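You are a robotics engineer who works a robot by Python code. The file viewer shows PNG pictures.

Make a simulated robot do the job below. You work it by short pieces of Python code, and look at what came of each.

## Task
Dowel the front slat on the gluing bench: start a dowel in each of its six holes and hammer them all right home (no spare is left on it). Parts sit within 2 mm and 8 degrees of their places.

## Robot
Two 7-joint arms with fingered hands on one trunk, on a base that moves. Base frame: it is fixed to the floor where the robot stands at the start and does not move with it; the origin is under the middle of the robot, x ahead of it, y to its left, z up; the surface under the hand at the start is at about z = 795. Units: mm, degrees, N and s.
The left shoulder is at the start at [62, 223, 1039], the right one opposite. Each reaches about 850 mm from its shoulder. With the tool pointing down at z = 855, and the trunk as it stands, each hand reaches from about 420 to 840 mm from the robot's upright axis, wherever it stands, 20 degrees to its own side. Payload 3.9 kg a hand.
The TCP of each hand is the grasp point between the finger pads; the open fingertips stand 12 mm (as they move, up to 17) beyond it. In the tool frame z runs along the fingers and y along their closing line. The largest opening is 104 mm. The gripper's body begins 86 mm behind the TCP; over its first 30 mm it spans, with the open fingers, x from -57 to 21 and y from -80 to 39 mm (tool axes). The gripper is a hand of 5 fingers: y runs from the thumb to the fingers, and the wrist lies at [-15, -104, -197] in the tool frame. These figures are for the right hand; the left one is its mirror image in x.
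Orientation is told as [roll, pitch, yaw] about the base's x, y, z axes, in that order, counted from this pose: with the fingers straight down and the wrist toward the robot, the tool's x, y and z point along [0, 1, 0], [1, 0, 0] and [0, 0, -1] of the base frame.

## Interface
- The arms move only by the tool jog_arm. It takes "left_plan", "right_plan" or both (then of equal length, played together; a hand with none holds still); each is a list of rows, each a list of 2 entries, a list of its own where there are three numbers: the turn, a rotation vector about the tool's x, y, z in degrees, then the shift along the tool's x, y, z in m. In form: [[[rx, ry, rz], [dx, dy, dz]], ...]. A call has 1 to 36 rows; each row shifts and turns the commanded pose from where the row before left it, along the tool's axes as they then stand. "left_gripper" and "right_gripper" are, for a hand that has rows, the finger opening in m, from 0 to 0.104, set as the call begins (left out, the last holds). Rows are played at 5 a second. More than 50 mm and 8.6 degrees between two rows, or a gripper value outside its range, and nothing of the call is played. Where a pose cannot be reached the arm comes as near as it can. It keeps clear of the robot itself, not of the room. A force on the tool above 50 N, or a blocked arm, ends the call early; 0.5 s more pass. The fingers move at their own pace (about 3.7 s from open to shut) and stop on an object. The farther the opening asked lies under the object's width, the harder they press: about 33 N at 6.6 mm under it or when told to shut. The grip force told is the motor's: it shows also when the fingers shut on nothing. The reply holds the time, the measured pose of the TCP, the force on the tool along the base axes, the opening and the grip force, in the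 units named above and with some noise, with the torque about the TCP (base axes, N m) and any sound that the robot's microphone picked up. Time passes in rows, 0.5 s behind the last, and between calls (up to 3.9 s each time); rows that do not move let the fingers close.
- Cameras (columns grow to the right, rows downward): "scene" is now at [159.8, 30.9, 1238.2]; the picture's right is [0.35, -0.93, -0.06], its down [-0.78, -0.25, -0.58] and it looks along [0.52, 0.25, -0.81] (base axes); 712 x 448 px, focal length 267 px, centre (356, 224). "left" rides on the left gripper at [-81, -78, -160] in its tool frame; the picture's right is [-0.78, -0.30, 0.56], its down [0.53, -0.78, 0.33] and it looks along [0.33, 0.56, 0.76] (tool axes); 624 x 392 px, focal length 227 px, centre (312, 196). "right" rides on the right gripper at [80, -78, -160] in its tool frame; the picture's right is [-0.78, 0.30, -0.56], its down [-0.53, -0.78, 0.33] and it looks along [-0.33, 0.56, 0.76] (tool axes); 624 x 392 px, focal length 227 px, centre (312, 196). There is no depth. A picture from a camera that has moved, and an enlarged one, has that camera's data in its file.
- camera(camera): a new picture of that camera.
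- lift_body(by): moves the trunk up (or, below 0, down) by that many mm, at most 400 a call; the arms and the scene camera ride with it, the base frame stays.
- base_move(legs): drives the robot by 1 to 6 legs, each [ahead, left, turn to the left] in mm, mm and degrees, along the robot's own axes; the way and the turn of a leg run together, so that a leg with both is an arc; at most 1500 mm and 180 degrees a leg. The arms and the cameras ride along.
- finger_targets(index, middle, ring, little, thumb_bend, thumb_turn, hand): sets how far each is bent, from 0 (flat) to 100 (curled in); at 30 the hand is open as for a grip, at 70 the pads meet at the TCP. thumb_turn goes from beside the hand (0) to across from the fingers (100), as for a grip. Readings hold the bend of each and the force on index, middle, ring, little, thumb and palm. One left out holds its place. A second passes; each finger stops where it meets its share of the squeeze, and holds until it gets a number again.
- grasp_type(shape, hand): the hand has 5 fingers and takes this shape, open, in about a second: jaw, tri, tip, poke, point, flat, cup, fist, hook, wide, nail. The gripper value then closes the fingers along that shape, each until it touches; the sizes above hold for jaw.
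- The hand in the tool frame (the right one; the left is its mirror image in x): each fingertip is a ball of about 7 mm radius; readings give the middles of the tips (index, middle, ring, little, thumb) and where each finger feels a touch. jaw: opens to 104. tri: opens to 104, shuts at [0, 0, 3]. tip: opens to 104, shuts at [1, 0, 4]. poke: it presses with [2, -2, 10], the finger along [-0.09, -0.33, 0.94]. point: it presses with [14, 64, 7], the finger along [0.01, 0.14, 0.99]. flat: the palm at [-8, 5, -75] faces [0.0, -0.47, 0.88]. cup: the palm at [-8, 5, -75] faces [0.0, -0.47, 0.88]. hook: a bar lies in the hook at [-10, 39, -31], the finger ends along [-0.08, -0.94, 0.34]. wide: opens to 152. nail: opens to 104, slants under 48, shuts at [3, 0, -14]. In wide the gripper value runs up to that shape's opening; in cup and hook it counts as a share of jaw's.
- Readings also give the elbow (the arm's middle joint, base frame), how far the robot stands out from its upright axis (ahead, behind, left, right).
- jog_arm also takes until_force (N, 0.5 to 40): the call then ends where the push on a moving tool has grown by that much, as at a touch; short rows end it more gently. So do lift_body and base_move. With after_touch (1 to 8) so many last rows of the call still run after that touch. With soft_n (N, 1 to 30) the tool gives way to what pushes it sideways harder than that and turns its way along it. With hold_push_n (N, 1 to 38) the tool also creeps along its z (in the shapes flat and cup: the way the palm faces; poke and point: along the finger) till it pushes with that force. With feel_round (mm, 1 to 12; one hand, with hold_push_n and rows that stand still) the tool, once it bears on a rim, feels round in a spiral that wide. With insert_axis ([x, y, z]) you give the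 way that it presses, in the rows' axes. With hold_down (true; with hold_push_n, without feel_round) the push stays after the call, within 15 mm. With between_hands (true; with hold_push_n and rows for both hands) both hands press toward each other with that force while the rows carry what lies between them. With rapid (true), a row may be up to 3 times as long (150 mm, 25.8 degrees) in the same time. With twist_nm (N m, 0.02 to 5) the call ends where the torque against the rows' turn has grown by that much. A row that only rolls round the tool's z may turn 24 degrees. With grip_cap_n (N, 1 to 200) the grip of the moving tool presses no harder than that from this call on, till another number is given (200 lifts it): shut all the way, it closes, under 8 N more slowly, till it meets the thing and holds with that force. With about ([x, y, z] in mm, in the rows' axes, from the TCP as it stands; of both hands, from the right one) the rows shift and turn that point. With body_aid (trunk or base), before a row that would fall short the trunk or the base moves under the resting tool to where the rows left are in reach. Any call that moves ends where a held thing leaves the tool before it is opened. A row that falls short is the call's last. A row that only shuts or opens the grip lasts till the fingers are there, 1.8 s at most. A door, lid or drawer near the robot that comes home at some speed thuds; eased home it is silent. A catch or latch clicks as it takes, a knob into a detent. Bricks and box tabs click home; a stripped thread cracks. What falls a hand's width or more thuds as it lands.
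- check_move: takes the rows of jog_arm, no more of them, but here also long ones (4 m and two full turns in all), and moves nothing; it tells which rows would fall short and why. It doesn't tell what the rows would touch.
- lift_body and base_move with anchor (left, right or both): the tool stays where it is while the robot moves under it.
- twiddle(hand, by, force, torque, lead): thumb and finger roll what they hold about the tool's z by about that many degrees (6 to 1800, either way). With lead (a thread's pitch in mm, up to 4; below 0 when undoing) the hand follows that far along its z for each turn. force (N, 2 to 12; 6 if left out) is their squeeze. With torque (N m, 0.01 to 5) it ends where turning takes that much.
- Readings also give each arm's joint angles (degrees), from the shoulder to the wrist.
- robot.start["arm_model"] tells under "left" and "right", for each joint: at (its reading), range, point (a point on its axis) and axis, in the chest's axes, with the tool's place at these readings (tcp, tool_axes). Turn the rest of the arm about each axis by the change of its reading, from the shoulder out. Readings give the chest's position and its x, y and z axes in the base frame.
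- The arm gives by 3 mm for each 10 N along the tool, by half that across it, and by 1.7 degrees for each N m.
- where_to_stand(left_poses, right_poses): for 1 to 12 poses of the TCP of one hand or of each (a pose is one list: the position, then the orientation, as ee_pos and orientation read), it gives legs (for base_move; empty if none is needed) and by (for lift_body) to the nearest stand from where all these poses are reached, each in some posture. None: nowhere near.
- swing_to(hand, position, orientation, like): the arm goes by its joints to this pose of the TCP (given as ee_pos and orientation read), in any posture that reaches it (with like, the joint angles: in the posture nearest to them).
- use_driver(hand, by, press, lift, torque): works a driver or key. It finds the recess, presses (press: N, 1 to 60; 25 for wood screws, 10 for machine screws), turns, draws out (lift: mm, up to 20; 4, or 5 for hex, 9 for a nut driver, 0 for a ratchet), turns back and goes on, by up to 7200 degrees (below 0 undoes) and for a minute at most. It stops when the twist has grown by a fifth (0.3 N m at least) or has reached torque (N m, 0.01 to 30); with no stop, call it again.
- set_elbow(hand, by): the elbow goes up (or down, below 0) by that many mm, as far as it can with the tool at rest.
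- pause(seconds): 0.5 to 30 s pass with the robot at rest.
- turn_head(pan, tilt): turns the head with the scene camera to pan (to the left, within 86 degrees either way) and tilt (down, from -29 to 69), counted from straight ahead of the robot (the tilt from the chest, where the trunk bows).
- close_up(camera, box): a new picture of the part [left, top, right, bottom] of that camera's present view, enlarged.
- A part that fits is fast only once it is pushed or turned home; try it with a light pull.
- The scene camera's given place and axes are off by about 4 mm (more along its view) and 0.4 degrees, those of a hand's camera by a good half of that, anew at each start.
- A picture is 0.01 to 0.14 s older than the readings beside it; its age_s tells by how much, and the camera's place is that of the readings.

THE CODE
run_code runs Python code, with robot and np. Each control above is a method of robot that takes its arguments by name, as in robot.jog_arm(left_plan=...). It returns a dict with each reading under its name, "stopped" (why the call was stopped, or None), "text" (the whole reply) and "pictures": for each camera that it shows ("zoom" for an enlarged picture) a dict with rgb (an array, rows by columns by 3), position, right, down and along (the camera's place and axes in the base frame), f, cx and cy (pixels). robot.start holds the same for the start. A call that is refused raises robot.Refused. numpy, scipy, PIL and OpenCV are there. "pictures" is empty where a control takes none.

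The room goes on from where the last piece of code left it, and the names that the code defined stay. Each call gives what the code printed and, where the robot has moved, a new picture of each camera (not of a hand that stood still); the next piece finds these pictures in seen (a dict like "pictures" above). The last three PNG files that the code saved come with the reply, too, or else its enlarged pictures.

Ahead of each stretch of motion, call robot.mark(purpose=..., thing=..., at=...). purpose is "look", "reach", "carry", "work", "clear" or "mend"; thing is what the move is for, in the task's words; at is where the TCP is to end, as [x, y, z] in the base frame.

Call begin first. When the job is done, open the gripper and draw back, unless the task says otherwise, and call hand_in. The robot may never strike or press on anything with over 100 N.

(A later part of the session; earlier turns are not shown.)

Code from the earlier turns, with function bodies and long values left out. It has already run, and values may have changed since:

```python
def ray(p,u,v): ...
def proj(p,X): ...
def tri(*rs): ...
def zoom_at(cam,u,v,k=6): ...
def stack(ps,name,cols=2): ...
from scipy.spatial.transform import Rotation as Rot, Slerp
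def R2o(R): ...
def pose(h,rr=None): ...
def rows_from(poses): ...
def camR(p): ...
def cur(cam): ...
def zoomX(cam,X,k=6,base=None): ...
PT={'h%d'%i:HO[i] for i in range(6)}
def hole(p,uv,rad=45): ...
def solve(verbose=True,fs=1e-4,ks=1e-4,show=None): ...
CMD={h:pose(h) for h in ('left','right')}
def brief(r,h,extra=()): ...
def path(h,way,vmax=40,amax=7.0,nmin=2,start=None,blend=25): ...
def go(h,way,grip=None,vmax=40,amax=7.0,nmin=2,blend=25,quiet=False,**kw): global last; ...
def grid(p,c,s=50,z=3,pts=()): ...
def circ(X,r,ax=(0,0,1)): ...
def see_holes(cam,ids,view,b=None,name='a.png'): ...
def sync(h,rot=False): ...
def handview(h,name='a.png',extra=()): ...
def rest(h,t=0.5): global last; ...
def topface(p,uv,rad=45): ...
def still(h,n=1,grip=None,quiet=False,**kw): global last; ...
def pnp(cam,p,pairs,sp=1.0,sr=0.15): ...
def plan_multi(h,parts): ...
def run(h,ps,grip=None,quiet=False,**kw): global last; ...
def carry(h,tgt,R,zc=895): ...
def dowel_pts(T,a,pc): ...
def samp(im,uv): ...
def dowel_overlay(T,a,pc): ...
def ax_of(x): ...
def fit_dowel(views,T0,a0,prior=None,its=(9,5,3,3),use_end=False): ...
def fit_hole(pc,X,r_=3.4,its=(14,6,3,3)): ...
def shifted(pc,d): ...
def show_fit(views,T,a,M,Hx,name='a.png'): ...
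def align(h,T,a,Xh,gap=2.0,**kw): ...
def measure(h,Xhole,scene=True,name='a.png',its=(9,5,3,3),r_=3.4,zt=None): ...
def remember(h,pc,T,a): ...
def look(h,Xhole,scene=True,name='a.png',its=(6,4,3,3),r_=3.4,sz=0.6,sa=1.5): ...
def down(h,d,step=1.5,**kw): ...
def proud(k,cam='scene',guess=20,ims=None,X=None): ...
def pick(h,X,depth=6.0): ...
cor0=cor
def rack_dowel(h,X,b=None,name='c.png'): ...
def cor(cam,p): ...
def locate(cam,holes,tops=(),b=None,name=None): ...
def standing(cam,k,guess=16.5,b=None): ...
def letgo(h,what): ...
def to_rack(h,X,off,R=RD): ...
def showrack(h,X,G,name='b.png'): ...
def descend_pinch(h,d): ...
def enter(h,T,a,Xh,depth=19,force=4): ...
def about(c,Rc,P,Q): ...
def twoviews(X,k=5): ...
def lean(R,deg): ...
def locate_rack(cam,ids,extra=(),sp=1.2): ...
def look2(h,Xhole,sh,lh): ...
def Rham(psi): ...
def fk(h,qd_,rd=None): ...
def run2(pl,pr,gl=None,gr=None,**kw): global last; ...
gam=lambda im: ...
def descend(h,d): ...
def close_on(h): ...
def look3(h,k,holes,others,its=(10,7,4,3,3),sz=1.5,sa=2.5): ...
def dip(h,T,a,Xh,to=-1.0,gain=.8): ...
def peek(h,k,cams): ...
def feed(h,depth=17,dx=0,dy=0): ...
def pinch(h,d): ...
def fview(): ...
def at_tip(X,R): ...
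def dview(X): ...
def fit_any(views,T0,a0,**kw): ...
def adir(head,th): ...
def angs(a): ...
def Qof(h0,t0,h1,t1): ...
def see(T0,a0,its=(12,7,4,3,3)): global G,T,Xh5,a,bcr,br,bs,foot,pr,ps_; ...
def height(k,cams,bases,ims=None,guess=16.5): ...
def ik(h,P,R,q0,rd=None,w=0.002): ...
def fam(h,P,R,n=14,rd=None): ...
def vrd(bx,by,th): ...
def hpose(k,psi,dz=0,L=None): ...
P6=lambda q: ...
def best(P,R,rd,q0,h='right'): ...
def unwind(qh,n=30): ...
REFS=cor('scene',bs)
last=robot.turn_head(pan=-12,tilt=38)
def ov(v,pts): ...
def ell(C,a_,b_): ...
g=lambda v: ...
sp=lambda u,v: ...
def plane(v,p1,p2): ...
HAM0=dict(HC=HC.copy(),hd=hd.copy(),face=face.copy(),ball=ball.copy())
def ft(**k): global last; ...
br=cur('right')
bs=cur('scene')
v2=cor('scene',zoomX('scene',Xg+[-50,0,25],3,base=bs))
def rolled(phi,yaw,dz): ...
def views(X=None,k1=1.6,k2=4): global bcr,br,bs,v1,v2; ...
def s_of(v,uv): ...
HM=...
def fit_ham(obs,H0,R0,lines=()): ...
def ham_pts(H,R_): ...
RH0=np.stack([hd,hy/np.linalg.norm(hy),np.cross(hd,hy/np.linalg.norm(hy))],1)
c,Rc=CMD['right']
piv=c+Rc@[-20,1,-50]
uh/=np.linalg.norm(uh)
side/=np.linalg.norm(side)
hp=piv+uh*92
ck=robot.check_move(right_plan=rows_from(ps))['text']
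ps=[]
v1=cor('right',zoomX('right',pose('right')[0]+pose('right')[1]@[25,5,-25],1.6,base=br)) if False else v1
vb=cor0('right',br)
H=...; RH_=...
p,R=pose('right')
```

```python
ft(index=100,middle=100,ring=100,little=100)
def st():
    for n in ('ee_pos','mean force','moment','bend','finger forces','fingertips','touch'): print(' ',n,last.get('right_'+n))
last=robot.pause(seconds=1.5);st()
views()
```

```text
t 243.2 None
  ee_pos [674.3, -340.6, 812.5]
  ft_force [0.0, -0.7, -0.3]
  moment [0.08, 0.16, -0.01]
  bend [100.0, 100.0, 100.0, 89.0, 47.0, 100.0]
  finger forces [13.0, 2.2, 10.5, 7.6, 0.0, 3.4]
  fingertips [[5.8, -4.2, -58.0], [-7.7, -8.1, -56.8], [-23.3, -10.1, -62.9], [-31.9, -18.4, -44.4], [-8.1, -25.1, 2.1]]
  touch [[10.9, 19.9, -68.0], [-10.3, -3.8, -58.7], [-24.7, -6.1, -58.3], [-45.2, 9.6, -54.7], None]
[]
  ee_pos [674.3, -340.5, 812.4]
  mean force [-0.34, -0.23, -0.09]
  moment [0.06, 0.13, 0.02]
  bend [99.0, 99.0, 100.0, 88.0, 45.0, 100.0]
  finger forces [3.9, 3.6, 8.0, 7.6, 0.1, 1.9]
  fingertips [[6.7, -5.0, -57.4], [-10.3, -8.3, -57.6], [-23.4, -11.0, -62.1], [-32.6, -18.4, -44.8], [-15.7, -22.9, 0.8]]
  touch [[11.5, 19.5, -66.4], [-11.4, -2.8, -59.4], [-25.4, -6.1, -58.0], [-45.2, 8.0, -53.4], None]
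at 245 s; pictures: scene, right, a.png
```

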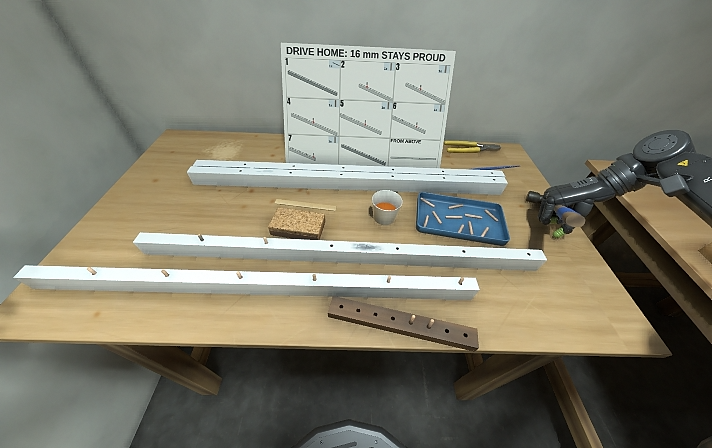

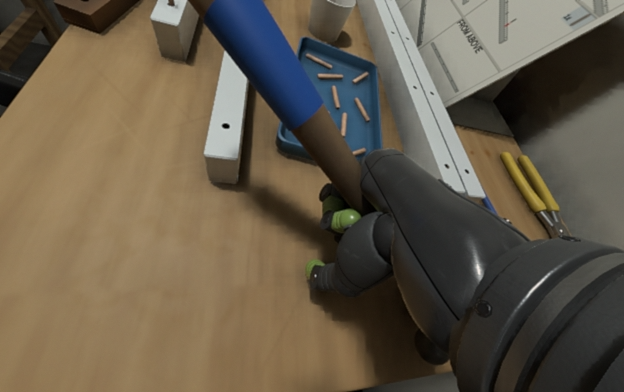

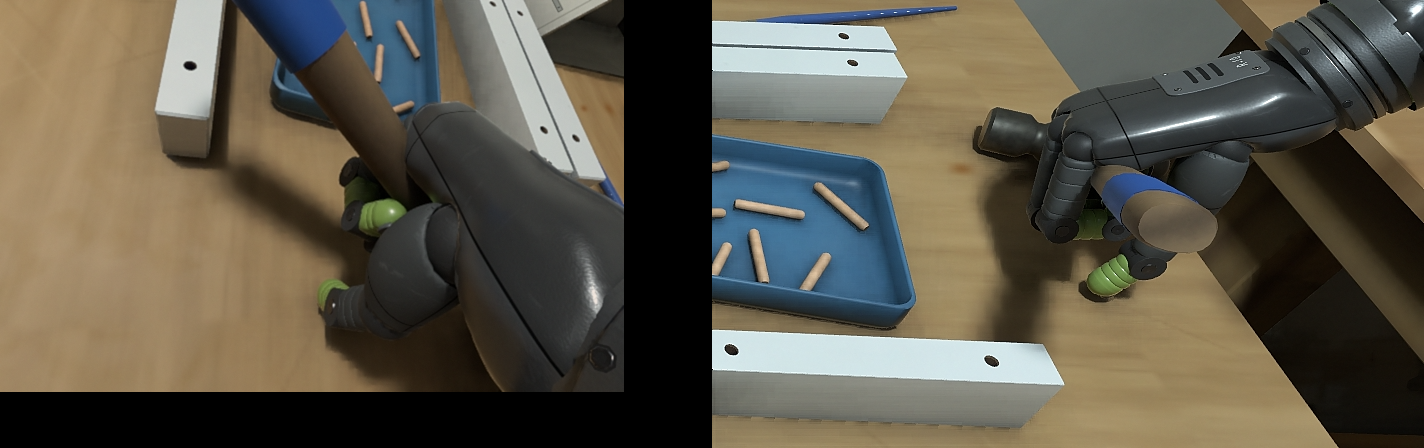

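```python
vb=cor0('right',br)
H,RH_=fit_ham([(vb,'ball',(432,346)),(v1,'t1',(323,53)),(v2,'butt',(1177-712,228)),(v2,'t2',(1161-712,215)),(v2,'face',(987-712,130))],H,RH_)
p,R=pose('right');print(H,RH_.T,'\ntool',R.T@(H-p),(R.T@RH_).T)
br0=br
c,Rc=CMD['right']
robot.mark(purpose='carry',thing='hammer to the first dowel',at=[500,480,930])
run('right',[(c,Rc)]+[(c+[-0.15*z,0.15*z,z],Rc) for z in (4,13,27,43,58,66)]+[(c+[-9.9,9.9,66],Rc)]*2);st()
views()
```

```text
res [-0.   1.4 -1.8  0.  -0.2 -0.8  0.  -0.3 -1.4 -0.7]
[ 787.83 -377.84  815.58] [[ 0.79 -0.36 -0.5 ]
 [ 0.33  0.93 -0.15]
 [ 0.52 -0.05  0.86]] 
tool [-112.82  -10.74  -38.08] [[-0.96 -0.15  0.23]
 [-0.14  0.99  0.07]
 [-0.23  0.04 -0.97]]
t 246.6 stopped: None
ee_pos [663.3, -329.6, 878.1] | orientation [17.3, 2.2, 76.9] | ft_force [0.6, -0.2, -4.2] | moment [0.09, 0.4, -0.02] | gripper_width 49.6 | finger_force 21.9 | finger forces [7.7, 6.0, 14.0, 12.1, 0.0, 4.4] | fingertips [[5.2, -5.6, -58.1], [-10.0, -6.2, -57.7], [-24.2, -10.1, -62.4], [-32.4, -16.9, -44.5], [-22.7, -21.1, -1.2]] | joint angles [93.1, 76.4, -74.6, 62.5, -56.8, 96.3, 121.1]
  + left_mean force : [-0.24, -0.55, -0.2]
  + right_mean force : [0.16, -0.22, -4.28]
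  + right_touch : [[11.4, 19.7, -67.3], [-10.8, -2.6, -58.3], [-25.5, -5.9, -59.7], [-45.0, 9.9, -52.7], None]
  + right joints allow a turn about the tool's z of : [40.0, -30.0]
  ee_pos [663.3, -329.6, 878.1]
  mean force [0.16, -0.22, -4.28]
  moment [0.09, 0.4, -0.02]
  bend [100.0, 99.0, 100.0, 88.0, 46.0, 100.0]
  finger forces [7.7, 6.0, 14.0, 12.1, 0.0, 4.4]
  fingertips [[5.2, -5.6, -58.1], [-10.0, -6.2, -57.7], [-24.2, -10.1, -62.4], [-32.4, -16.9, -44.5], [-22.7, -21.1, -1.2]]
  touch [[11.4, 19.7, -67.3], [-10.8, -2.6, -58.3], [-25.5, -5.9, -59.7], [-45.0, 9.9, -52.7], None]
at 247 s; pictures: scene, right, a.png
```

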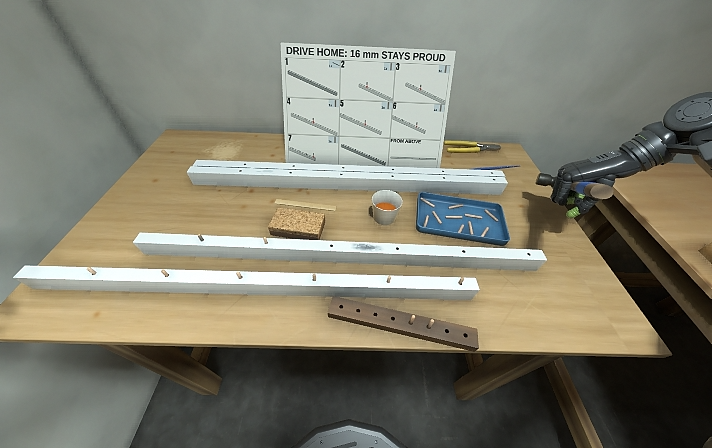

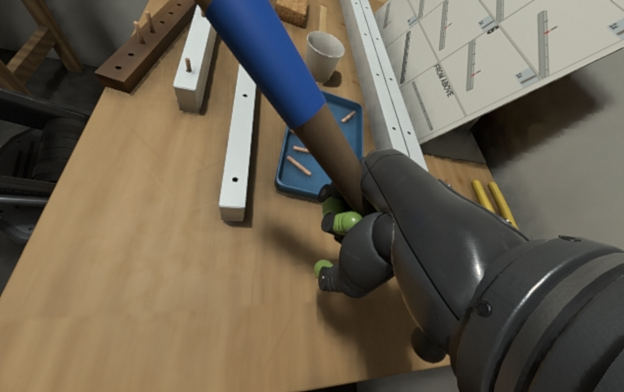

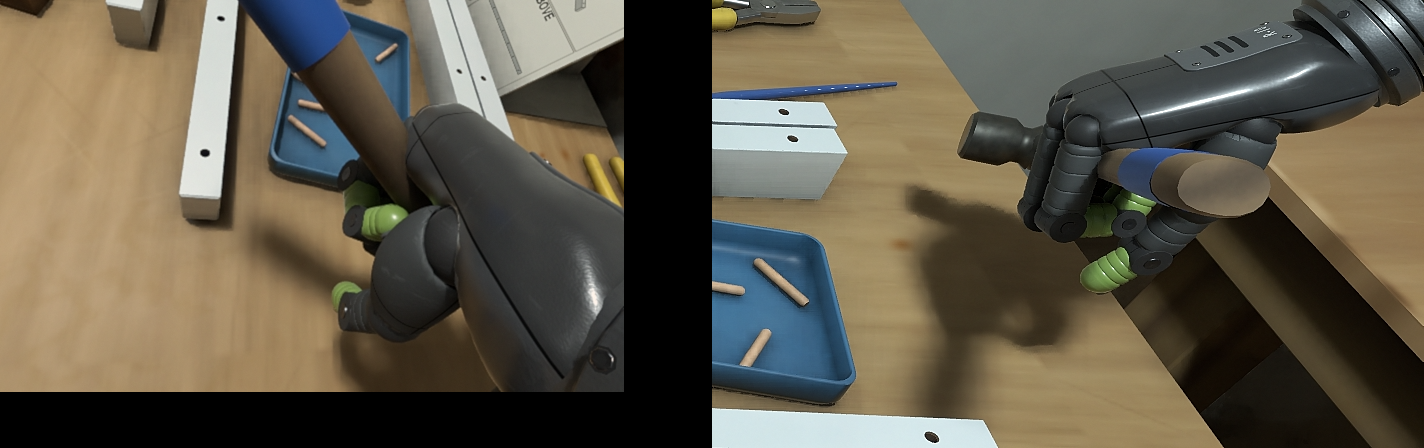

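```python
vb=cor0('right',br)
H,RH_=fit_ham([(vb,'ball',(429,345)),(v1,'t1',(325,52)),(v2,'butt',(1223-712,187)),(v2,'face',(969-712,134))],H+[-10,10,66],RH_)
p,R=pose('right');HT=R.T@(H-p);RT=R.T@RH_;print(HT,RT.T)
def RW(psi):
    u=np.array([np.cos(np.radians(psi)),np.sin(np.radians(psi)),0]);n=np.array([0,0,-1.]);return np.stack([u,n,np.cross(u,n)],1)
def hpose(k,psi,dz=0,corr=np.zeros(3),arm=380.):
    """face dz over the top of dowel k, swung about a point behind the butt"""
    top=PT['h%d'%k]+[0,0,16]+corr;R_=RW(psi)@RT.T;c_=top-R_@(HT+RT@HM['face']);u=RW(psi)[:,0]
    return about(c_,R_,top-arm*u,Rot.from_rotvec(np.cross(u,[0,0,1])*dz/arm).as_matrix())
q=np.array([90,0,-88,80,-145,62,63.])
for k,pss in ((0,(110,120,130,140)),(1,(110,125,140)),(2,(110,125,140)),(3,(120,140,155,170)),(4,(150,165,180)),(5,(150,165,180))):
    for psi in pss:
        q,e=best(*hpose(k,psi),None,[90,q[1],-88,*q[3:]]);pts=fk('right',q)[2];print('  h',k,psi,np.round(q),round(e,1),np.round(pts[3]),np.round(pts[5]),np.round(hpose(k,psi)[0]))
```

```text
res [-0.1  1.2 -1.2 -0.  -0.1 -0.7 -1.1 -0.6]
[-112.5   -10.72  -36.55] [[-0.96 -0.15  0.25]
 [-0.14  0.99  0.06]
 [-0.25  0.02 -0.97]]
  h 0 110 [  95.  -22.  -90.   71. -145.   83.   76.] 19.9 [ 426.   35. 1015.] [ 319.  319. 1015.] [481. 429. 903.]
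  h 0 120 [  96.  -22.  -90.   67. -143.   75.   68.] 6.6 [ 426.   36. 1017.] [ 339.  326. 1015.] [492. 447. 903.]
  h 0 130 [  94.  -21.  -87.   63. -142.   67.   56.] 0.0 [ 429.   32. 1009.] [ 365.  328. 1016.] [500. 466. 903.]
  h 0 140 [  93.  -20.  -85.   60. -137.   58.   43.] 0.0 [ 434.   27. 1005.] [ 395.  327. 1016.] [505. 486. 903.]
  h 1 110 [ 100.   -6.  -94.   97. -140.   93.   87.] 0.0 [ 484.  -34. 1039.] [ 328.  224. 1016.] [502. 307. 903.]
  h 1 125 [  96.    0.  -91.   97. -143.   79.   71.] 0.0 [ 500.  -65. 1017.] [ 371.  209. 1016.] [518. 334. 903.]
  h 1 140 [  94.    4.  -88.   93. -139.   65.   52.] 0.0 [ 507.  -84. 1005.] [ 416.  205. 1016.] [526. 364. 903.]
  h 2 110 [  91.   15.  -87.  123. -147.  102.   83.] 0.0 [ 524. -148.  992.] [ 349.   99. 1016.] [523. 182. 903.]
  h 2 125 [  92.   22.  -87.  121. -145.   83.   68.] 0.0 [ 529. -186.  996.] [ 392.   83. 1016.] [539. 208. 903.]
  h 2 140 [  92.   26.  -86.  116. -139.   66.   52.] 0.0 [ 530. -209. 1000.] [ 438.   79. 1016.] [547. 238. 903.]
  h 3 120 [  90.   46.  -85.  140. -145.   83.   68.] 0.0 [ 508. -322.  997.] [ 399.  -40. 1016.] [556.  72. 903.]
  h 3 140 [  93.   51.  -87.  131. -134.   57.   44.] 0.0 [ 499. -349. 1012.] [ 459.  -48. 1016.] [569. 111. 903.]
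  h 3 155 [  94.   50.  -87.  122. -117.   44.   19.] 0.0 [ 502. -343. 1016.] [ 504.  -40. 1016.] [569. 142. 903.]
  h 3 170 [ 91.  46. -82. 111. -95.  43. -12.] 0.0 [ 509. -321. 1002.] [ 546.  -20. 1016.] [561. 172. 903.]
  h 4 150 [  91.   76.  -85.  129. -102.   39.    0.] 0.0 [ 412. -459. 1025.] [ 511. -173. 1016.] [592.   2. 903.]
  h 4 165 [ 90.  70. -82. 119. -80.  41. -29.] 0.0 [ 436. -437. 1018.] [ 554. -157. 1016.] [586.  33. 903.]
  h 4 180 [ 89.  63. -81. 110. -65.  49. -51.] 0.0 [ 463. -405. 1011.] [ 592. -131. 1016.] [573.  61. 903.]
  h 5 150 [ 92.  95. -87. 122. -69.  39. -42.] 0.0 [ 319. -513. 1042.] [ 533. -301. 1016.] [ 613. -125.  903.]
  h 5 165 [ 92.  87. -85. 113. -56.  48. -61.] 0.0 [ 359. -495. 1036.] [ 576. -285. 1016.] [608. -94. 903.]
  h 5 180 [ 92.  79. -85. 106. -49.  59. -74.] 0.0 [ 398. -471. 1029.] [ 614. -258. 1016.] [595. -66. 903.]
at 247 s; pictures: none, as the robot has not moved
```

```python
PSI={0:148,1:142,2:140,3:148,4:156,5:156}
q0=np.array(last['right_joint angles']);tg=hpose(0,PSI[0],45)
q1,e=best(*tg,None,[93,-20,-85,60,-137,58,43]);print(np.round(q1),e)
def jpath(q0,q1,start,tg,n,bump=np.zeros(3),h='right'):
    w=np.ones(n);w[0]=.4;w[1]=.8;w[-1]=.3;w[-2]=.7;ss=np.r_[0,np.cumsum(w)/w.sum()]
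    a0=fk(h,q0);a1=fk(h,q1);e0=Rot.from_matrix(start[1]@a0[1].T).as_rotvec();e1=Rot.from_matrix(tg[1]@a1[1].T).as_rotvec();out=[]
    for s in ss:
        p_,R_,_=fk(h,q0+(q1-q0)*s)
        out.append((p_+(1-s)*(start[0]-a0[0])+s*(tg[0]-a1[0])+np.sin(np.pi*s)*np.array(bump),Rot.from_rotvec((1-s)*e0+s*e1).as_matrix()@R_))
    return out
def hp_(q,k): return q[0]+q[1]@(HT+RT@HM[k])
ps=jpath(q0,q1,CMD['right'],tg,30,bump=[-110,-40,40])
for q in ps[::3]: print(np.round(q[0]),'face',np.round(hp_(q,'face')),'ball',np.round(hp_(q,'ball')),'butt',np.round(hp_(q,'butt')))
rw=rows_from(ps);print(max(np.linalg.norm(r[0]) for r in rw),max(np.linalg.norm(r[1]) for r in rw))
print(robot.check_move(right_plan=rows_from(ps+[hpose(0,PSI[0],d) for d in (90,-15)]))['text'])
print('cup rim',tri(ray(REFS,362,200),ray(cor('scene',bs),387,199)))
```

```text
[  94.  -18.  -79.   57. -126.   51.   28.] 0.0016174995803745827
[ 663. -332.  879.] face [ 793. -323.  875.] ball [ 764. -402.  886.] butt [ 566. -274. 1018.]
[ 670. -296.  870.] face [ 795. -265.  881.] ball [ 779. -347.  894.] butt [ 547. -251.  992.]
[ 676. -238.  862.] face [ 786. -175.  892.] ball [ 788. -259.  909.] butt [ 525. -221.  957.]
[ 680. -168.  859.] face [761. -77. 903.] ball [ 782. -156.  926.] butt [ 514. -189.  924.]
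[681. -84. 860.] face [724.  27. 912.] ball [761. -43. 945.] butt [ 518. -151.  894.]
[678.  11. 866.] face [677. 130. 919.] ball [724.  74. 961.] butt [537. -99. 871.]
[668. 117. 875.] face [621. 230. 921.] ball [673. 189. 975.] butt [568. -30. 857.]
[647. 228. 888.] face [561. 320. 918.] ball [609. 296. 983.] butt [601.  58. 854.]
[612. 338. 904.] face [498. 399. 911.] ball [535. 387. 986.] butt [626. 163. 865.]
[559. 439. 922.] face [433. 465. 901.] ball [454. 459. 984.] butt [632. 279. 889.]
[513. 498. 936.] face [389. 501. 895.] ball [398. 495. 980.] butt [620. 356. 913.]
7.330817468328493 0.038944456306634456
every row is in reach
right fingertips at the last pose, as now bent (base frame): [[490.0, 449.0, 902.0], [476.0, 455.0, 900.0], [461.0, 454.0, 901.0], [458.0, 475.0, 905.0], [479.0, 513.0, 908.0]]
cup rim (array([687.73,  21.79, 832.74]), [np.float64(0.6), np.float64(0.6)])
at 247 s; pictures: scene
```

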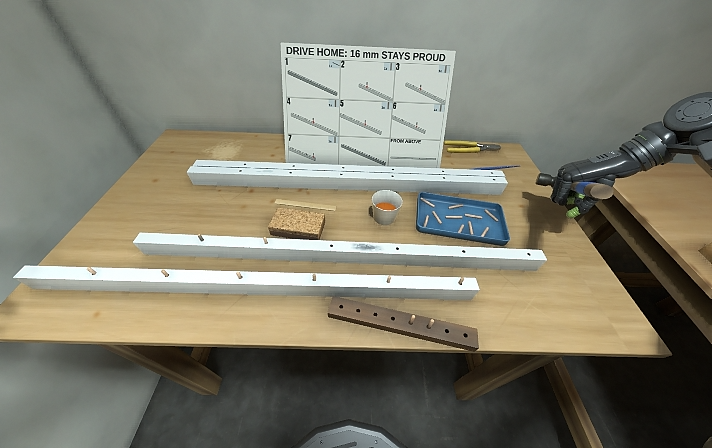

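```python
tg=hpose(0,PSI[0],35)
ps=jpath(q0,q1,CMD['right'],tg,28,bump=[-125,-40,120])
for q in ps[::4]: print(np.round(q[0]),'face',np.round(hp_(q,'face')),'butt',np.round(hp_(q,'butt')))
rw=rows_from(ps);mx=max(np.linalg.norm(r[0]) for r in rw),max(np.linalg.norm(r[1]) for r in rw);print(mx)
ck=robot.check_move(right_plan=rows_from(ps+[hpose(0,PSI[0],d) for d in (90,-15)]))['text'];print(ck)
assert ck.startswith('every') and mx[0]<8.6 and mx[1]<.05
robot.mark(purpose='carry',thing='hammer to the first dowel',at=[float(v) for v in tg[0]])
run('right',ps);st()
br=cur('right');bs=cur('scene');bl=cur('left')
X=PT['h0']+[0,0,50]
vl=zoomX('left',X,2.5,base=bl);vs=zoomX('scene',X,4,base=bs)
stack([vl,vs],'a.png',2)
```

```text
[ 663. -332.  879.] face [ 793. -323.  875.] butt [ 566. -274. 1018.]
[ 667. -274.  895.] face [ 787. -229.  915.] butt [ 530. -238. 1006.]
[ 667. -179.  918.] face [754. -91. 960.] butt [ 502. -194.  986.]
[665. -58. 936.] face [696.  57. 989.] butt [ 506. -137.  961.]
[656.  87. 946.] face [621. 204. 992.] butt [543. -51. 933.]
[630. 246. 944.] face [538. 335. 969.] butt [594.  74. 911.]
[576. 400. 936.] face [453. 441. 924.] butt [627. 232. 902.]
[511. 499. 929.] face [389. 501. 885.] butt [619. 357. 910.]
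(np.float64(7.916843243270114), np.float64(0.04118135129070698))
every row is in reach
right fingertips at the last pose, as now bent (base frame): [[490.0, 449.0, 901.0], [476.0, 454.0, 900.0], [461.0, 454.0, 900.0], [458.0, 474.0, 905.0], [480.0, 513.0, 907.0]]
t 252.9 stopped: stopped in row 28 (right hand): the held thing left the tool; the commanded pose is now the measured one
ee_pos [510.0, 503.2, 926.3] | orientation [58.8, 86.1, -48.8] | ft_force [-0.1, -0.5, -0.1] | moment [0.09, -0.47, 0.03] | gripper_width 49.4 | finger_force 8.9 | finger forces [0.6, 1.7, 4.5, 10.5, 0.0, 0.4] | fingertips [[4.4, -5.6, -58.2], [-10.8, -8.0, -57.8], [-25.6, -10.9, -62.9], [-33.2, -17.8, -44.0], [-24.0, -21.3, -2.7]] | joint angles [101.4, -17.1, -92.2, 58.0, -118.3, 44.7, 36.2]
  + right_touch : [[2.9, -0.9, -63.5], [-11.4, -3.6, -60.5], [-25.8, -6.5, -60.8], [-45.9, 10.0, -54.6], None]
  + right joints allow a turn about the tool's z of : [120.0, -40.0]
  + stopped in row 28 (right hand) : the held thing left the tool; the commanded pose is now the measured one
  ee_pos [510.0, 503.2, 926.3]
  mean force None
  moment [0.09, -0.47, 0.03]
  bend [100.0, 100.0, 100.0, 88.0, 47.0, 100.0]
  finger forces [0.6, 1.7, 4.5, 10.5, 0.0, 0.4]
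  fingertips [[4.4, -5.6, -58.2], [-10.8, -8.0, -57.8], [-25.6, -10.9, -62.9], [-33.2, -17.8, -44.0], [-24.0, -21.3, -2.7]]
  touch [[2.9, -0.9, -63.5], [-11.4, -3.6, -60.5], [-25.8, -6.5, -60.8], [-45.9, 10.0, -54.6], None]
at 253 s; pictures: scene, right, a.png
```

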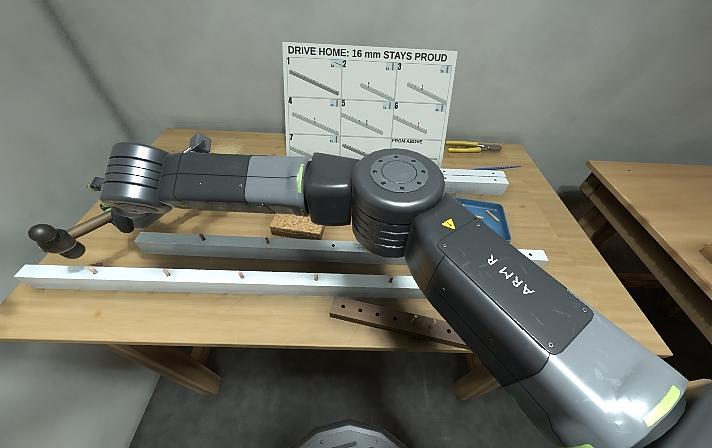

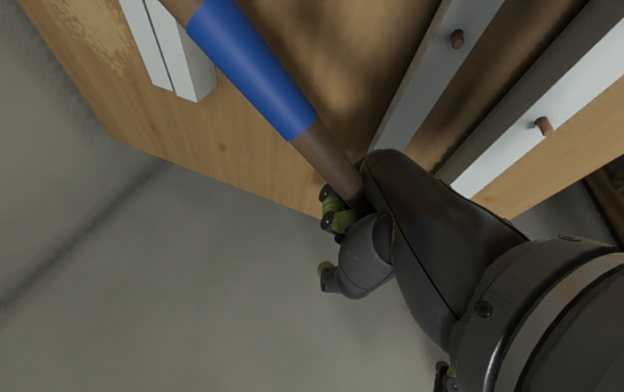

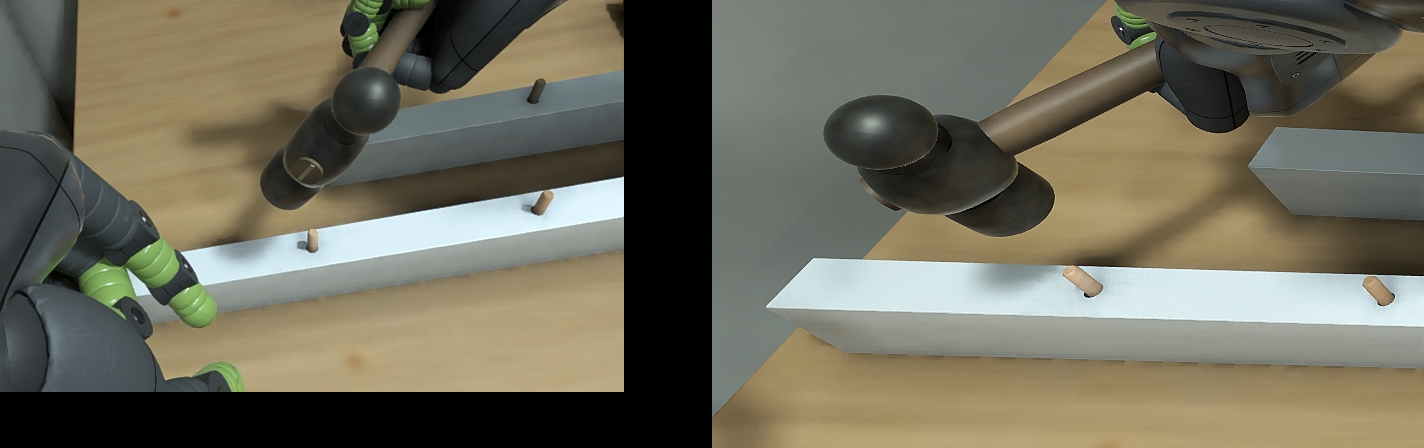

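```python
vl=cor0('left',vl);vs=cor0('scene',vs);vb=cor0('right',br)
print(proj(vl,PT['h0']+[0,0,16]),proj(vs,PT['h0']+[0,0,16]),proj(vl,PT['h1']+[0,0,16]),proj(vs,PT['h1']+[0,0,16]))
p,R=pose('right')
HM['face2']=np.array([0,48.5,0]);HM['eye']=np.array([19,0,0.])
H,RH_=fit_ham([(vl,'ball',(366,101)),(vs,'ball',(881-712,133)),(vl,'face2',(289,180)),(vs,'face2',(1000-712,198)),(vb,'t1',(304,128)),(vb,'t2',(209,13))],p+R@HT,R@RT)
print(H,'face',H+RH_@HM['face'],RH_.T,'\ntool',R.T@(H-p),(R.T@RH_).T)
for s in (60,80,100,120,140): print(s,R.T@(H-s*RH_[:,0]-p))
stack([ov(v,ham_pts(H,RH_)+[H+RH_@HM['eye']]) for v in (vl,vs,vb)],'a.png',2)
```

```text
[311.33 232.81] [354.91 268.93] [546.91 192.99] [655.01 278.13]
res [ 1.7 -0.5 -0.9 -0.5 -2.1  1.3  1.3  0.1 -0.   0.2 -0.1 -0.2]
[386.33 495.88 925.23] face [398.12 516.11 880.71] [[-0.87  0.5  -0.  ]
 [ 0.23  0.4  -0.89]
 [-0.44 -0.77 -0.47]] 
tool [-115.58   -4.1   -44.43] [[-0.97 -0.06  0.21]
 [ 0.05  0.87  0.49]
 [-0.22  0.48 -0.85]]
60 [-57.1   -0.34 -57.29]
80 [-37.6    0.91 -61.57]
100 [-18.11   2.16 -65.86]
120 [  1.39   3.42 -70.15]
140 [ 20.88   4.67 -74.43]
at 253 s; pictures: a.png
```

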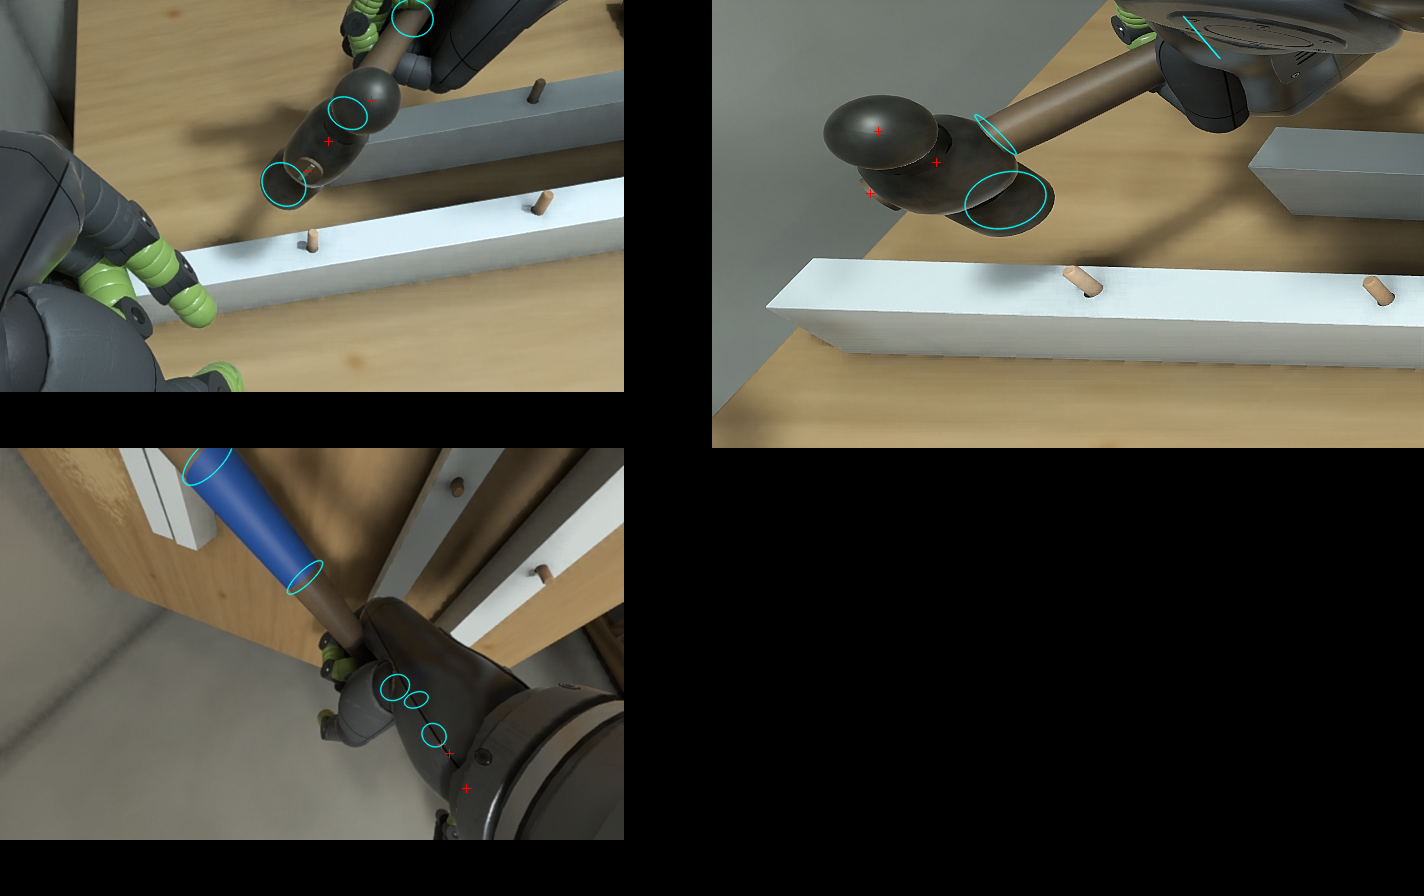

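```python
HT=R.T@(H-p);RT=R.T@RH_
Xf=p+R@[-10,-15,-50]
a1=zoomX('left',Xf,4,base=bl);a2=zoom_at('right',345,215,3);a3=zoomX('scene',Xf,6,base=bs)
stack([g(a1),g(a2),g(a3)],'a.png',2)
```

```text
at 253 s; pictures: a.png
```

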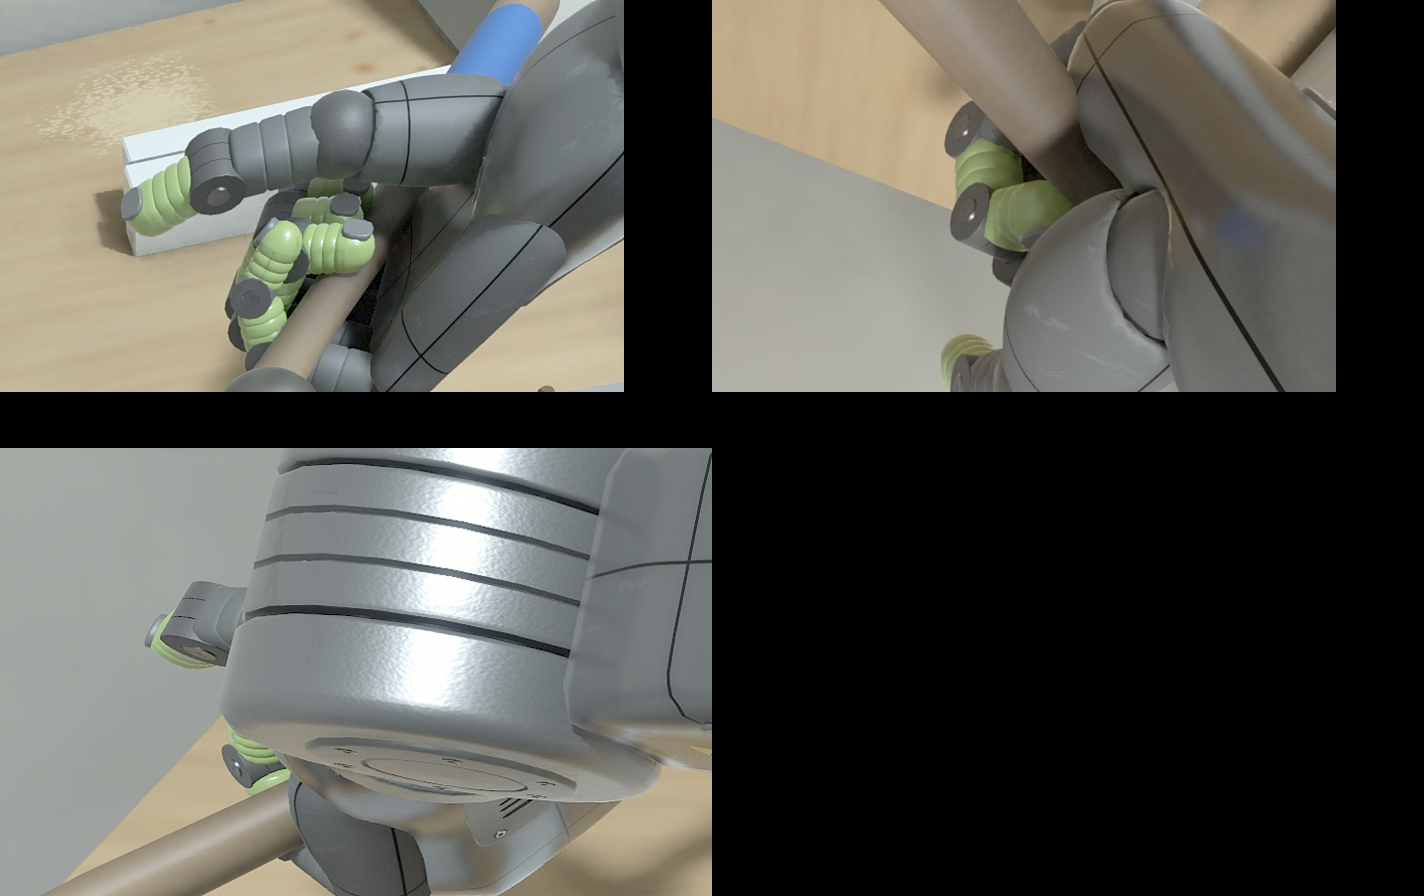

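```python
q=np.array(last['right_joint angles'])
for k,pss in ((0,(100,110,120,130,140)),(1,(100,115,130)),(2,(100,115,130)),(3,(100,115,130,145)),(4,(115,130,145)),(5,(115,130,145))):
    for psi in pss:
        q,e=best(*hpose(k,psi),None,[100,q[1],-90,*q[3:]]);pts=fk('right',q)[2];print('  h',k,psi,np.round(q),round(e,1),np.round(pts[3]),np.round(pts[5]),np.round(hpose(k,psi)[0]))
for psi in (115,125,135):
    print(psi,robot.check_move(right_plan=rows_from([CMD['right']]+[hpose(0,psi,d) for d in (30,90,-15)]))['text'].split('\n')[0])
```

```text
h 0 100 [ 103.  -22.  -90.   62. -111.   80.   85.] 24.3 [ 426.   38. 1053.] [ 360.  334. 1055.] [465. 411. 869.]
  h 0 110 [ 102.  -22.  -90.   59. -110.   76.   72.] 18.7 [ 426.   38. 1052.] [ 380.  338. 1054.] [480. 426. 869.]
  h 0 120 [ 102.  -22.  -90.   54. -107.   71.   58.] 16.9 [ 426.   38. 1050.] [ 402.  340. 1053.] [492. 443. 869.]
  h 0 130 [ 102.  -22.  -90.   50. -103.   67.   44.] 19.3 [ 426.   38. 1048.] [ 425.  341. 1050.] [500. 462. 869.]
  h 0 140 [101. -22. -90.  46. -98.  63.  29.] 26.0 [ 426.   38. 1045.] [ 445.  341. 1047.] [505. 482. 869.]
  h 1 100 [ 108.   -6.  -95.   88. -106.   83.   96.] 0.0 [ 482.  -34. 1085.] [ 371.  247. 1057.] [486. 288. 869.]
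  h 1 115 [ 104.   -3.  -91.   86. -108.   79.   76.] 0.0 [ 492.  -49. 1062.] [ 407.  242. 1057.] [507. 312. 869.]
  h 1 130 [ 102.   -2.  -88.   80. -106.   75.   54.] 0.0 [ 495.  -52. 1048.] [ 443.  246. 1057.] [521. 340. 869.]
  h 2 100 [ 103.   16.  -89.  114. -112.   91.   98.] 0.0 [ 527. -150. 1054.] [ 393.  121. 1057.] [507. 163. 869.]
  h 2 115 [ 102.   19.  -88.  111. -111.   83.   77.] 0.0 [ 530. -169. 1048.] [ 428.  117. 1057.] [528. 186. 869.]
  h 2 130 [ 101.   20.  -87.  105. -107.   76.   56.] 0.0 [ 530. -174. 1044.] [ 464.  121. 1057.] [542. 214. 869.]
  h 3 100 [ 102.   41.  -88.  133. -111.   89.   92.] 0.0 [ 520. -290. 1049.] [ 414.   -6. 1057.] [529.  36. 869.]
  h 3 115 [ 101.   44.  -88.  128. -109.   81.   71.] 0.0 [ 515. -307. 1047.] [ 450.  -11. 1057.] [550.  59. 869.]
  h 3 130 [ 101.   44.  -87.  121. -104.   74.   49.] 0.0 [ 514. -308. 1044.] [ 486.   -6. 1057.] [564.  87. 869.]
  h 3 145 [100.  42. -87. 114. -97.  70.  28.] 0.0 [ 518. -296. 1042.] [ 519.    7. 1057.] [570. 118. 869.]
  h 4 115 [ 102.   72.  -88.  136. -104.   74.   51.] 0.0 [ 430. -440. 1046.] [ 472. -140. 1057.] [572. -70. 869.]
  h 4 130 [101.  69. -88. 128. -97.  70.  30.] 0.0 [ 440. -431. 1045.] [ 508. -136. 1057.] [586. -42. 869.]
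  h 4 145 [101.  65. -87. 121. -90.  68.  11.] 0.0 [ 456. -413. 1044.] [ 541. -122. 1057.] [593. -12. 869.]
  h 5 115 [102.  95. -88. 131. -94.  69.  22.] 0.0 [ 315. -512. 1042.] [ 494. -267. 1057.] [ 594. -198.  869.]
  h 5 130 [102.  90. -88. 124. -87.  68.   3.] 0.0 [ 342. -501. 1043.] [ 529. -263. 1057.] [ 608. -170.  869.]
  h 5 145 [101.  84. -88. 117. -80.  70. -14.] 0.0 [ 372. -485. 1043.] [ 563. -249. 1057.] [ 614. -139.  869.]
115 right hand would fall short: row 1, 3 (row 1: joint 2 at its end (1 is at the shoulder); short by 4.0 mm and 2.0 degrees; no clear posture reaches the last pose from here; it does with the base 71.0 mm ahead and 71.0 to the left; it does with the tool turned by [6.0, 4.0, 13.0] degrees about the base axes; with body_aid the robot looks for a place from which the rows are in reach)
125 right hand would fall short: row 1, 3 (row 1: joint 2 at its end (1 is at the shoulder); short by 6.0 mm and 4.0 degrees; no clear posture reaches the last pose from here; it does with the base 71.0 mm ahead and 71.0 to the left; it does with the tool turned by [11.0, -10.0, 0.0] degrees about the base axes; with body_aid the robot looks for a place from which the rows are in reach)
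135 right hand would fall short: row 1, 2, 3 (row 1: joint 2 at its end (1 is at the shoulder); short by 11.0 mm and 8.0 degrees; no clear posture reaches the last pose from here; it does with the base 71.0 mm ahead and 71.0 to the left; it does with the tool turned by [13.0, -8.0, 0.0] degrees about the base axes; with body_aid the robot looks for a place from which the rows are in reach)
at 253 s; pictures: scene
```

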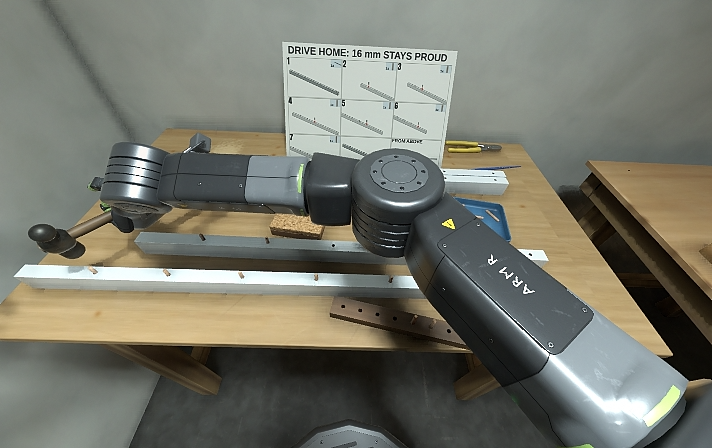

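```python
bx,by,bth=last['robot x, y, heading']
def vrd2(dx,dy,dth):
    Q=Rot.from_euler('z',dth,degrees=True).as_matrix();b=np.array([bx,by,0])
    return {'chest axes':(Q@np.array(last['chest axes']).T).T,'chest position':Q@(np.array(last['chest position'])-b)+b+[dx,dy,0]}
def RW(psi,dip_=2.5,roll=3):
    u=np.array([np.cos(np.radians(psi)),np.sin(np.radians(psi)),0]);n=np.array([0,0,-1.])
    return np.stack([u,n,np.cross(u,n)],1)@Rot.from_euler('ZX',[dip_,-roll],degrees=True).as_matrix()
print(RW(110).T,hpose(0,110)[0])
Rl=RH0@Rot.from_euler('y',25,degrees=True).as_matrix();Rl_t=Rl@RT.T;lay=(HAM0['HC']+[-10,0,5]-Rl_t@HT,Rl_t)
for mv in ((0,0,10),(-15,10,12),(-25,0,14),(-20,40,8)):
    rd=vrd2(*mv);print(mv);q=np.array(last['right_joint angles'])
    for k,psi,dz in ((0,114,0),(0,114,80),(2,110,0),(3,130,0),(4,135,0),(5,135,0)):
        q,e=best(*hpose(k,psi,dz),rd,[100,q[1],-90,*q[3:]]);print('  h',k,psi,dz,np.round(q),round(e,1))
    q,e=best(*lay,rd,[86,74,-78,56,-54,91,112]);print('  lay',np.round(q),round(e,1))
```

```text
[[-0.34  0.94 -0.04]
 [ 0.06 -0.02 -1.  ]
 [-0.94 -0.34 -0.05]] [478.29 426.41 876.92]
(0, 0, 10)
  h 0 114 0 [ 105.  -15.  -93.   61. -110.   81.   73.] 0.0
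  h 0 114 80 [ 106.   -6.  -84.   73. -112.   78.   78.] 0.0
  h 2 110 0 [ 105.   29.  -91.  121. -112.   90.   92.] 0.0
  h 3 130 0 [ 101.   58.  -87.  132. -109.   77.   55.] 0.0
  h 4 135 0 [102.  86. -88. 136. -98.  69.  26.] 0.0
  h 5 135 0 [104. 108. -89. 129. -86.  68.  -5.] 0.0
  lay [ 70.  88. -90.  48. -11. 101.  72.] 0.0
(-15, 10, 12)
  h 0 114 0 [ 105.   -9.  -93.   66. -109.   81.   75.] 0.0
  h 0 114 80 [ 106.   -1.  -84.   77. -112.   79.   79.] 0.0
  h 2 110 0 [ 105.   34.  -91.  123. -113.   89.   90.] 0.0
  h 3 130 0 [ 101.   64.  -87.  132. -108.   76.   52.] 0.0
  h 4 135 0 [102.  91. -88. 134. -97.  68.  21.] 0.0
  h 5 135 0 [104. 111. -89. 127. -85.  68.  -9.] 0.0
  lay [ 64.  86. -86.  38.  -9. 107.  70.] 0.0
(-25, 0, 14)
  h 0 114 0 [ 105.   -7.  -93.   64. -110.   80.   73.] 0.0
  h 0 114 80 [ 106.    1.  -84.   75. -111.   78.   78.] 0.0
  h 2 110 0 [ 105.   36.  -91.  122. -113.   89.   89.] 0.0
  h 3 130 0 [ 101.   65.  -87.  131. -108.   76.   51.] 0.0
  h 4 135 0 [102.  91. -88. 133. -97.  68.  21.] 0.0
  h 5 135 0 [104. 112. -89. 126. -85.  68.  -9.] 0.0
  lay [ 64.  87. -88.  37.  -7. 107.  69.] 0.0
(-20, 40, 8)
  h 0 114 0 [ 106.   -9.  -93.   71. -109.   80.   75.] 0.0
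  h 0 114 80 [ 106.   -0.  -84.   80. -111.   78.   78.] 0.0
  h 2 110 0 [ 105.   35.  -91.  125. -113.   88.   88.] 0.0
  h 3 130 0 [ 101.   64.  -87.  131. -106.   74.   47.] 0.0
  h 4 135 0 [102.  89. -88. 131. -94.  67.  15.] 0.0
  h 5 135 0 [104. 107. -89. 122. -83.  68. -14.] 0.0
  lay [  84.   76. -116.   22.   -1.  114.   66.] 5.3
at 253 s; pictures: none, as the robot has not moved
```

```python
PSI={0:114,1:111,2:111,3:128,4:134,5:134}
tg=hpose(0,PSI[0],18)
robot.mark(purpose='carry',thing='hammer to the first dowel',at=[float(v) for v in tg[0]])
last=robot.base_move(legs=[[0,0,10]],anchor='right');brief(last,'right');print(last['robot x, y, heading'])
for h in ('left','right'): CMD[h]=pose(h)
ps=path('right',[tg],vmax=20,amax=6.5)
for q in ps: print(np.round(hp_(q,'face')),np.round(q[0]+q[1]@[-10,28,-25]))
ck=robot.check_move(right_plan=rows_from(ps))['text'];print(ck.split('\n')[0]);assert ck.startswith('every')
run('right',ps+[ps[-1]]*2);st()
def aim(k,cams=('left','scene'),dz=45):
    global bs,bl,br,vl,vs,vb
    br=cur('right');bs=cur('scene');bl=cur('left');X=PT['h%d'%k]+[0,0,dz];vb=cor0('right',br)
    vl=zoomX('left',X,4.5,base=bl);vs=zoomX('scene',X,5,base=bs)
    vl=cor0('left',vl) if vl else None;vs=cor0('scene',vs)
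    p,R=pose('right');pts=ham_pts(p+R@HT,R@RT)+[PT['h%d'%k]+[0,0,16]]
    out=[]
    for v in (vl,vs):
        if v: w=dict(v);w['rgb']=g(v);out.append(ov(w,pts))
    stack(out,'a.png',2)
aim(0)
```

```text
t 255.3 stopped: stopped in leg 1: the held thing left the tool; the commanded pose is now the measured one
ee_pos [510.6, 501.6, 923.5] | orientation [80.5, 84.8, -27.2] | ft_force [-0.9, 0.1, -4.0] | moment [0.12, -0.39, 0.0] | gripper_width 50.5 | finger_force 8.6 | finger forces [0.1, 0.4, 5.6, 9.6, 0.1, 0.6] | fingertips [[5.9, -4.9, -58.7], [-10.8, -8.0, -57.8], [-26.1, -11.1, -63.9], [-34.1, -19.4, -44.4], [-23.9, -21.3, -1.7]] | joint angles [101.4, -11.3, -93.3, 64.5, -124.4, 46.0, 42.4]
  + right_touch : [None, [-11.5, -4.5, -62.4], [-25.7, -7.6, -64.7], [-48.9, 11.5, -61.3], None]
  + stopped in leg 1 : the held thing left the tool; the commanded pose is now the measured one
[66.2, -19.6, 25.7]
[400. 515. 874.] [496. 480. 895.]
[398. 514. 874.] [493. 475. 894.]
[394. 512. 874.] [486. 467. 891.]
[391. 511. 874.] [480. 459. 889.]
[389. 509. 874.] [474. 451. 886.]
[387. 508. 873.] [468. 444. 884.]
[386. 507. 872.] [462. 436. 882.]
[386. 505. 871.] [457. 429. 879.]
[387. 503. 869.] [451. 423. 877.]
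[387. 502. 868.] [449. 420. 876.]
every row is in reach
t 258.6 stopped: None
ee_pos [483.9, 430.3, 892.1] | orientation [-4.2, 63.8, -147.1] | ft_force [0.0, -0.4, 0.4] | moment [-0.14, -0.44, 0.03] | gripper_width 48.0 | finger_force 5.1 | finger forces [0.0, 0.1, 0.4, 6.4, 2.6, 1.3] | fingertips [[5.9, -5.3, -57.9], [-8.4, -7.5, -57.5], [-23.6, -8.9, -61.3], [-32.4, -18.5, -44.9], [-22.6, -19.1, -2.7]] | joint angles [104.3, -21.0, -88.3, 57.5, -111.4, 80.3, 69.5]
  + left_mean force : [-0.08, 0.06, -0.21]
  + right_mean force : [0.25, -0.01, -0.09]
  + right_touch : [None, None, [-27.4, -8.3, -55.5], [-48.3, 11.7, -66.2], [8.5, -17.1, -81.2]]
  + right joints allow a turn about the tool's z of : [90.0, 0.0]
  ee_pos [483.9, 430.3, 892.1]
  mean force [0.25, -0.01, -0.09]
  moment [-0.14, -0.44, 0.03]
  bend [100.0, 100.0, 99.0, 89.0, 50.0, 100.0]
  finger forces [0.0, 0.1, 0.4, 6.4, 2.6, 1.3]
  fingertips [[5.9, -5.3, -57.9], [-8.4, -7.5, -57.5], [-23.6, -8.9, -61.3], [-32.4, -18.5, -44.9], [-22.6, -19.1, -2.7]]
  touch [None, None, [-27.4, -8.3, -55.5], [-48.3, 11.7, -66.2], [8.5, -17.1, -81.2]]
at 259 s; pictures: scene, right, left, a.png
```

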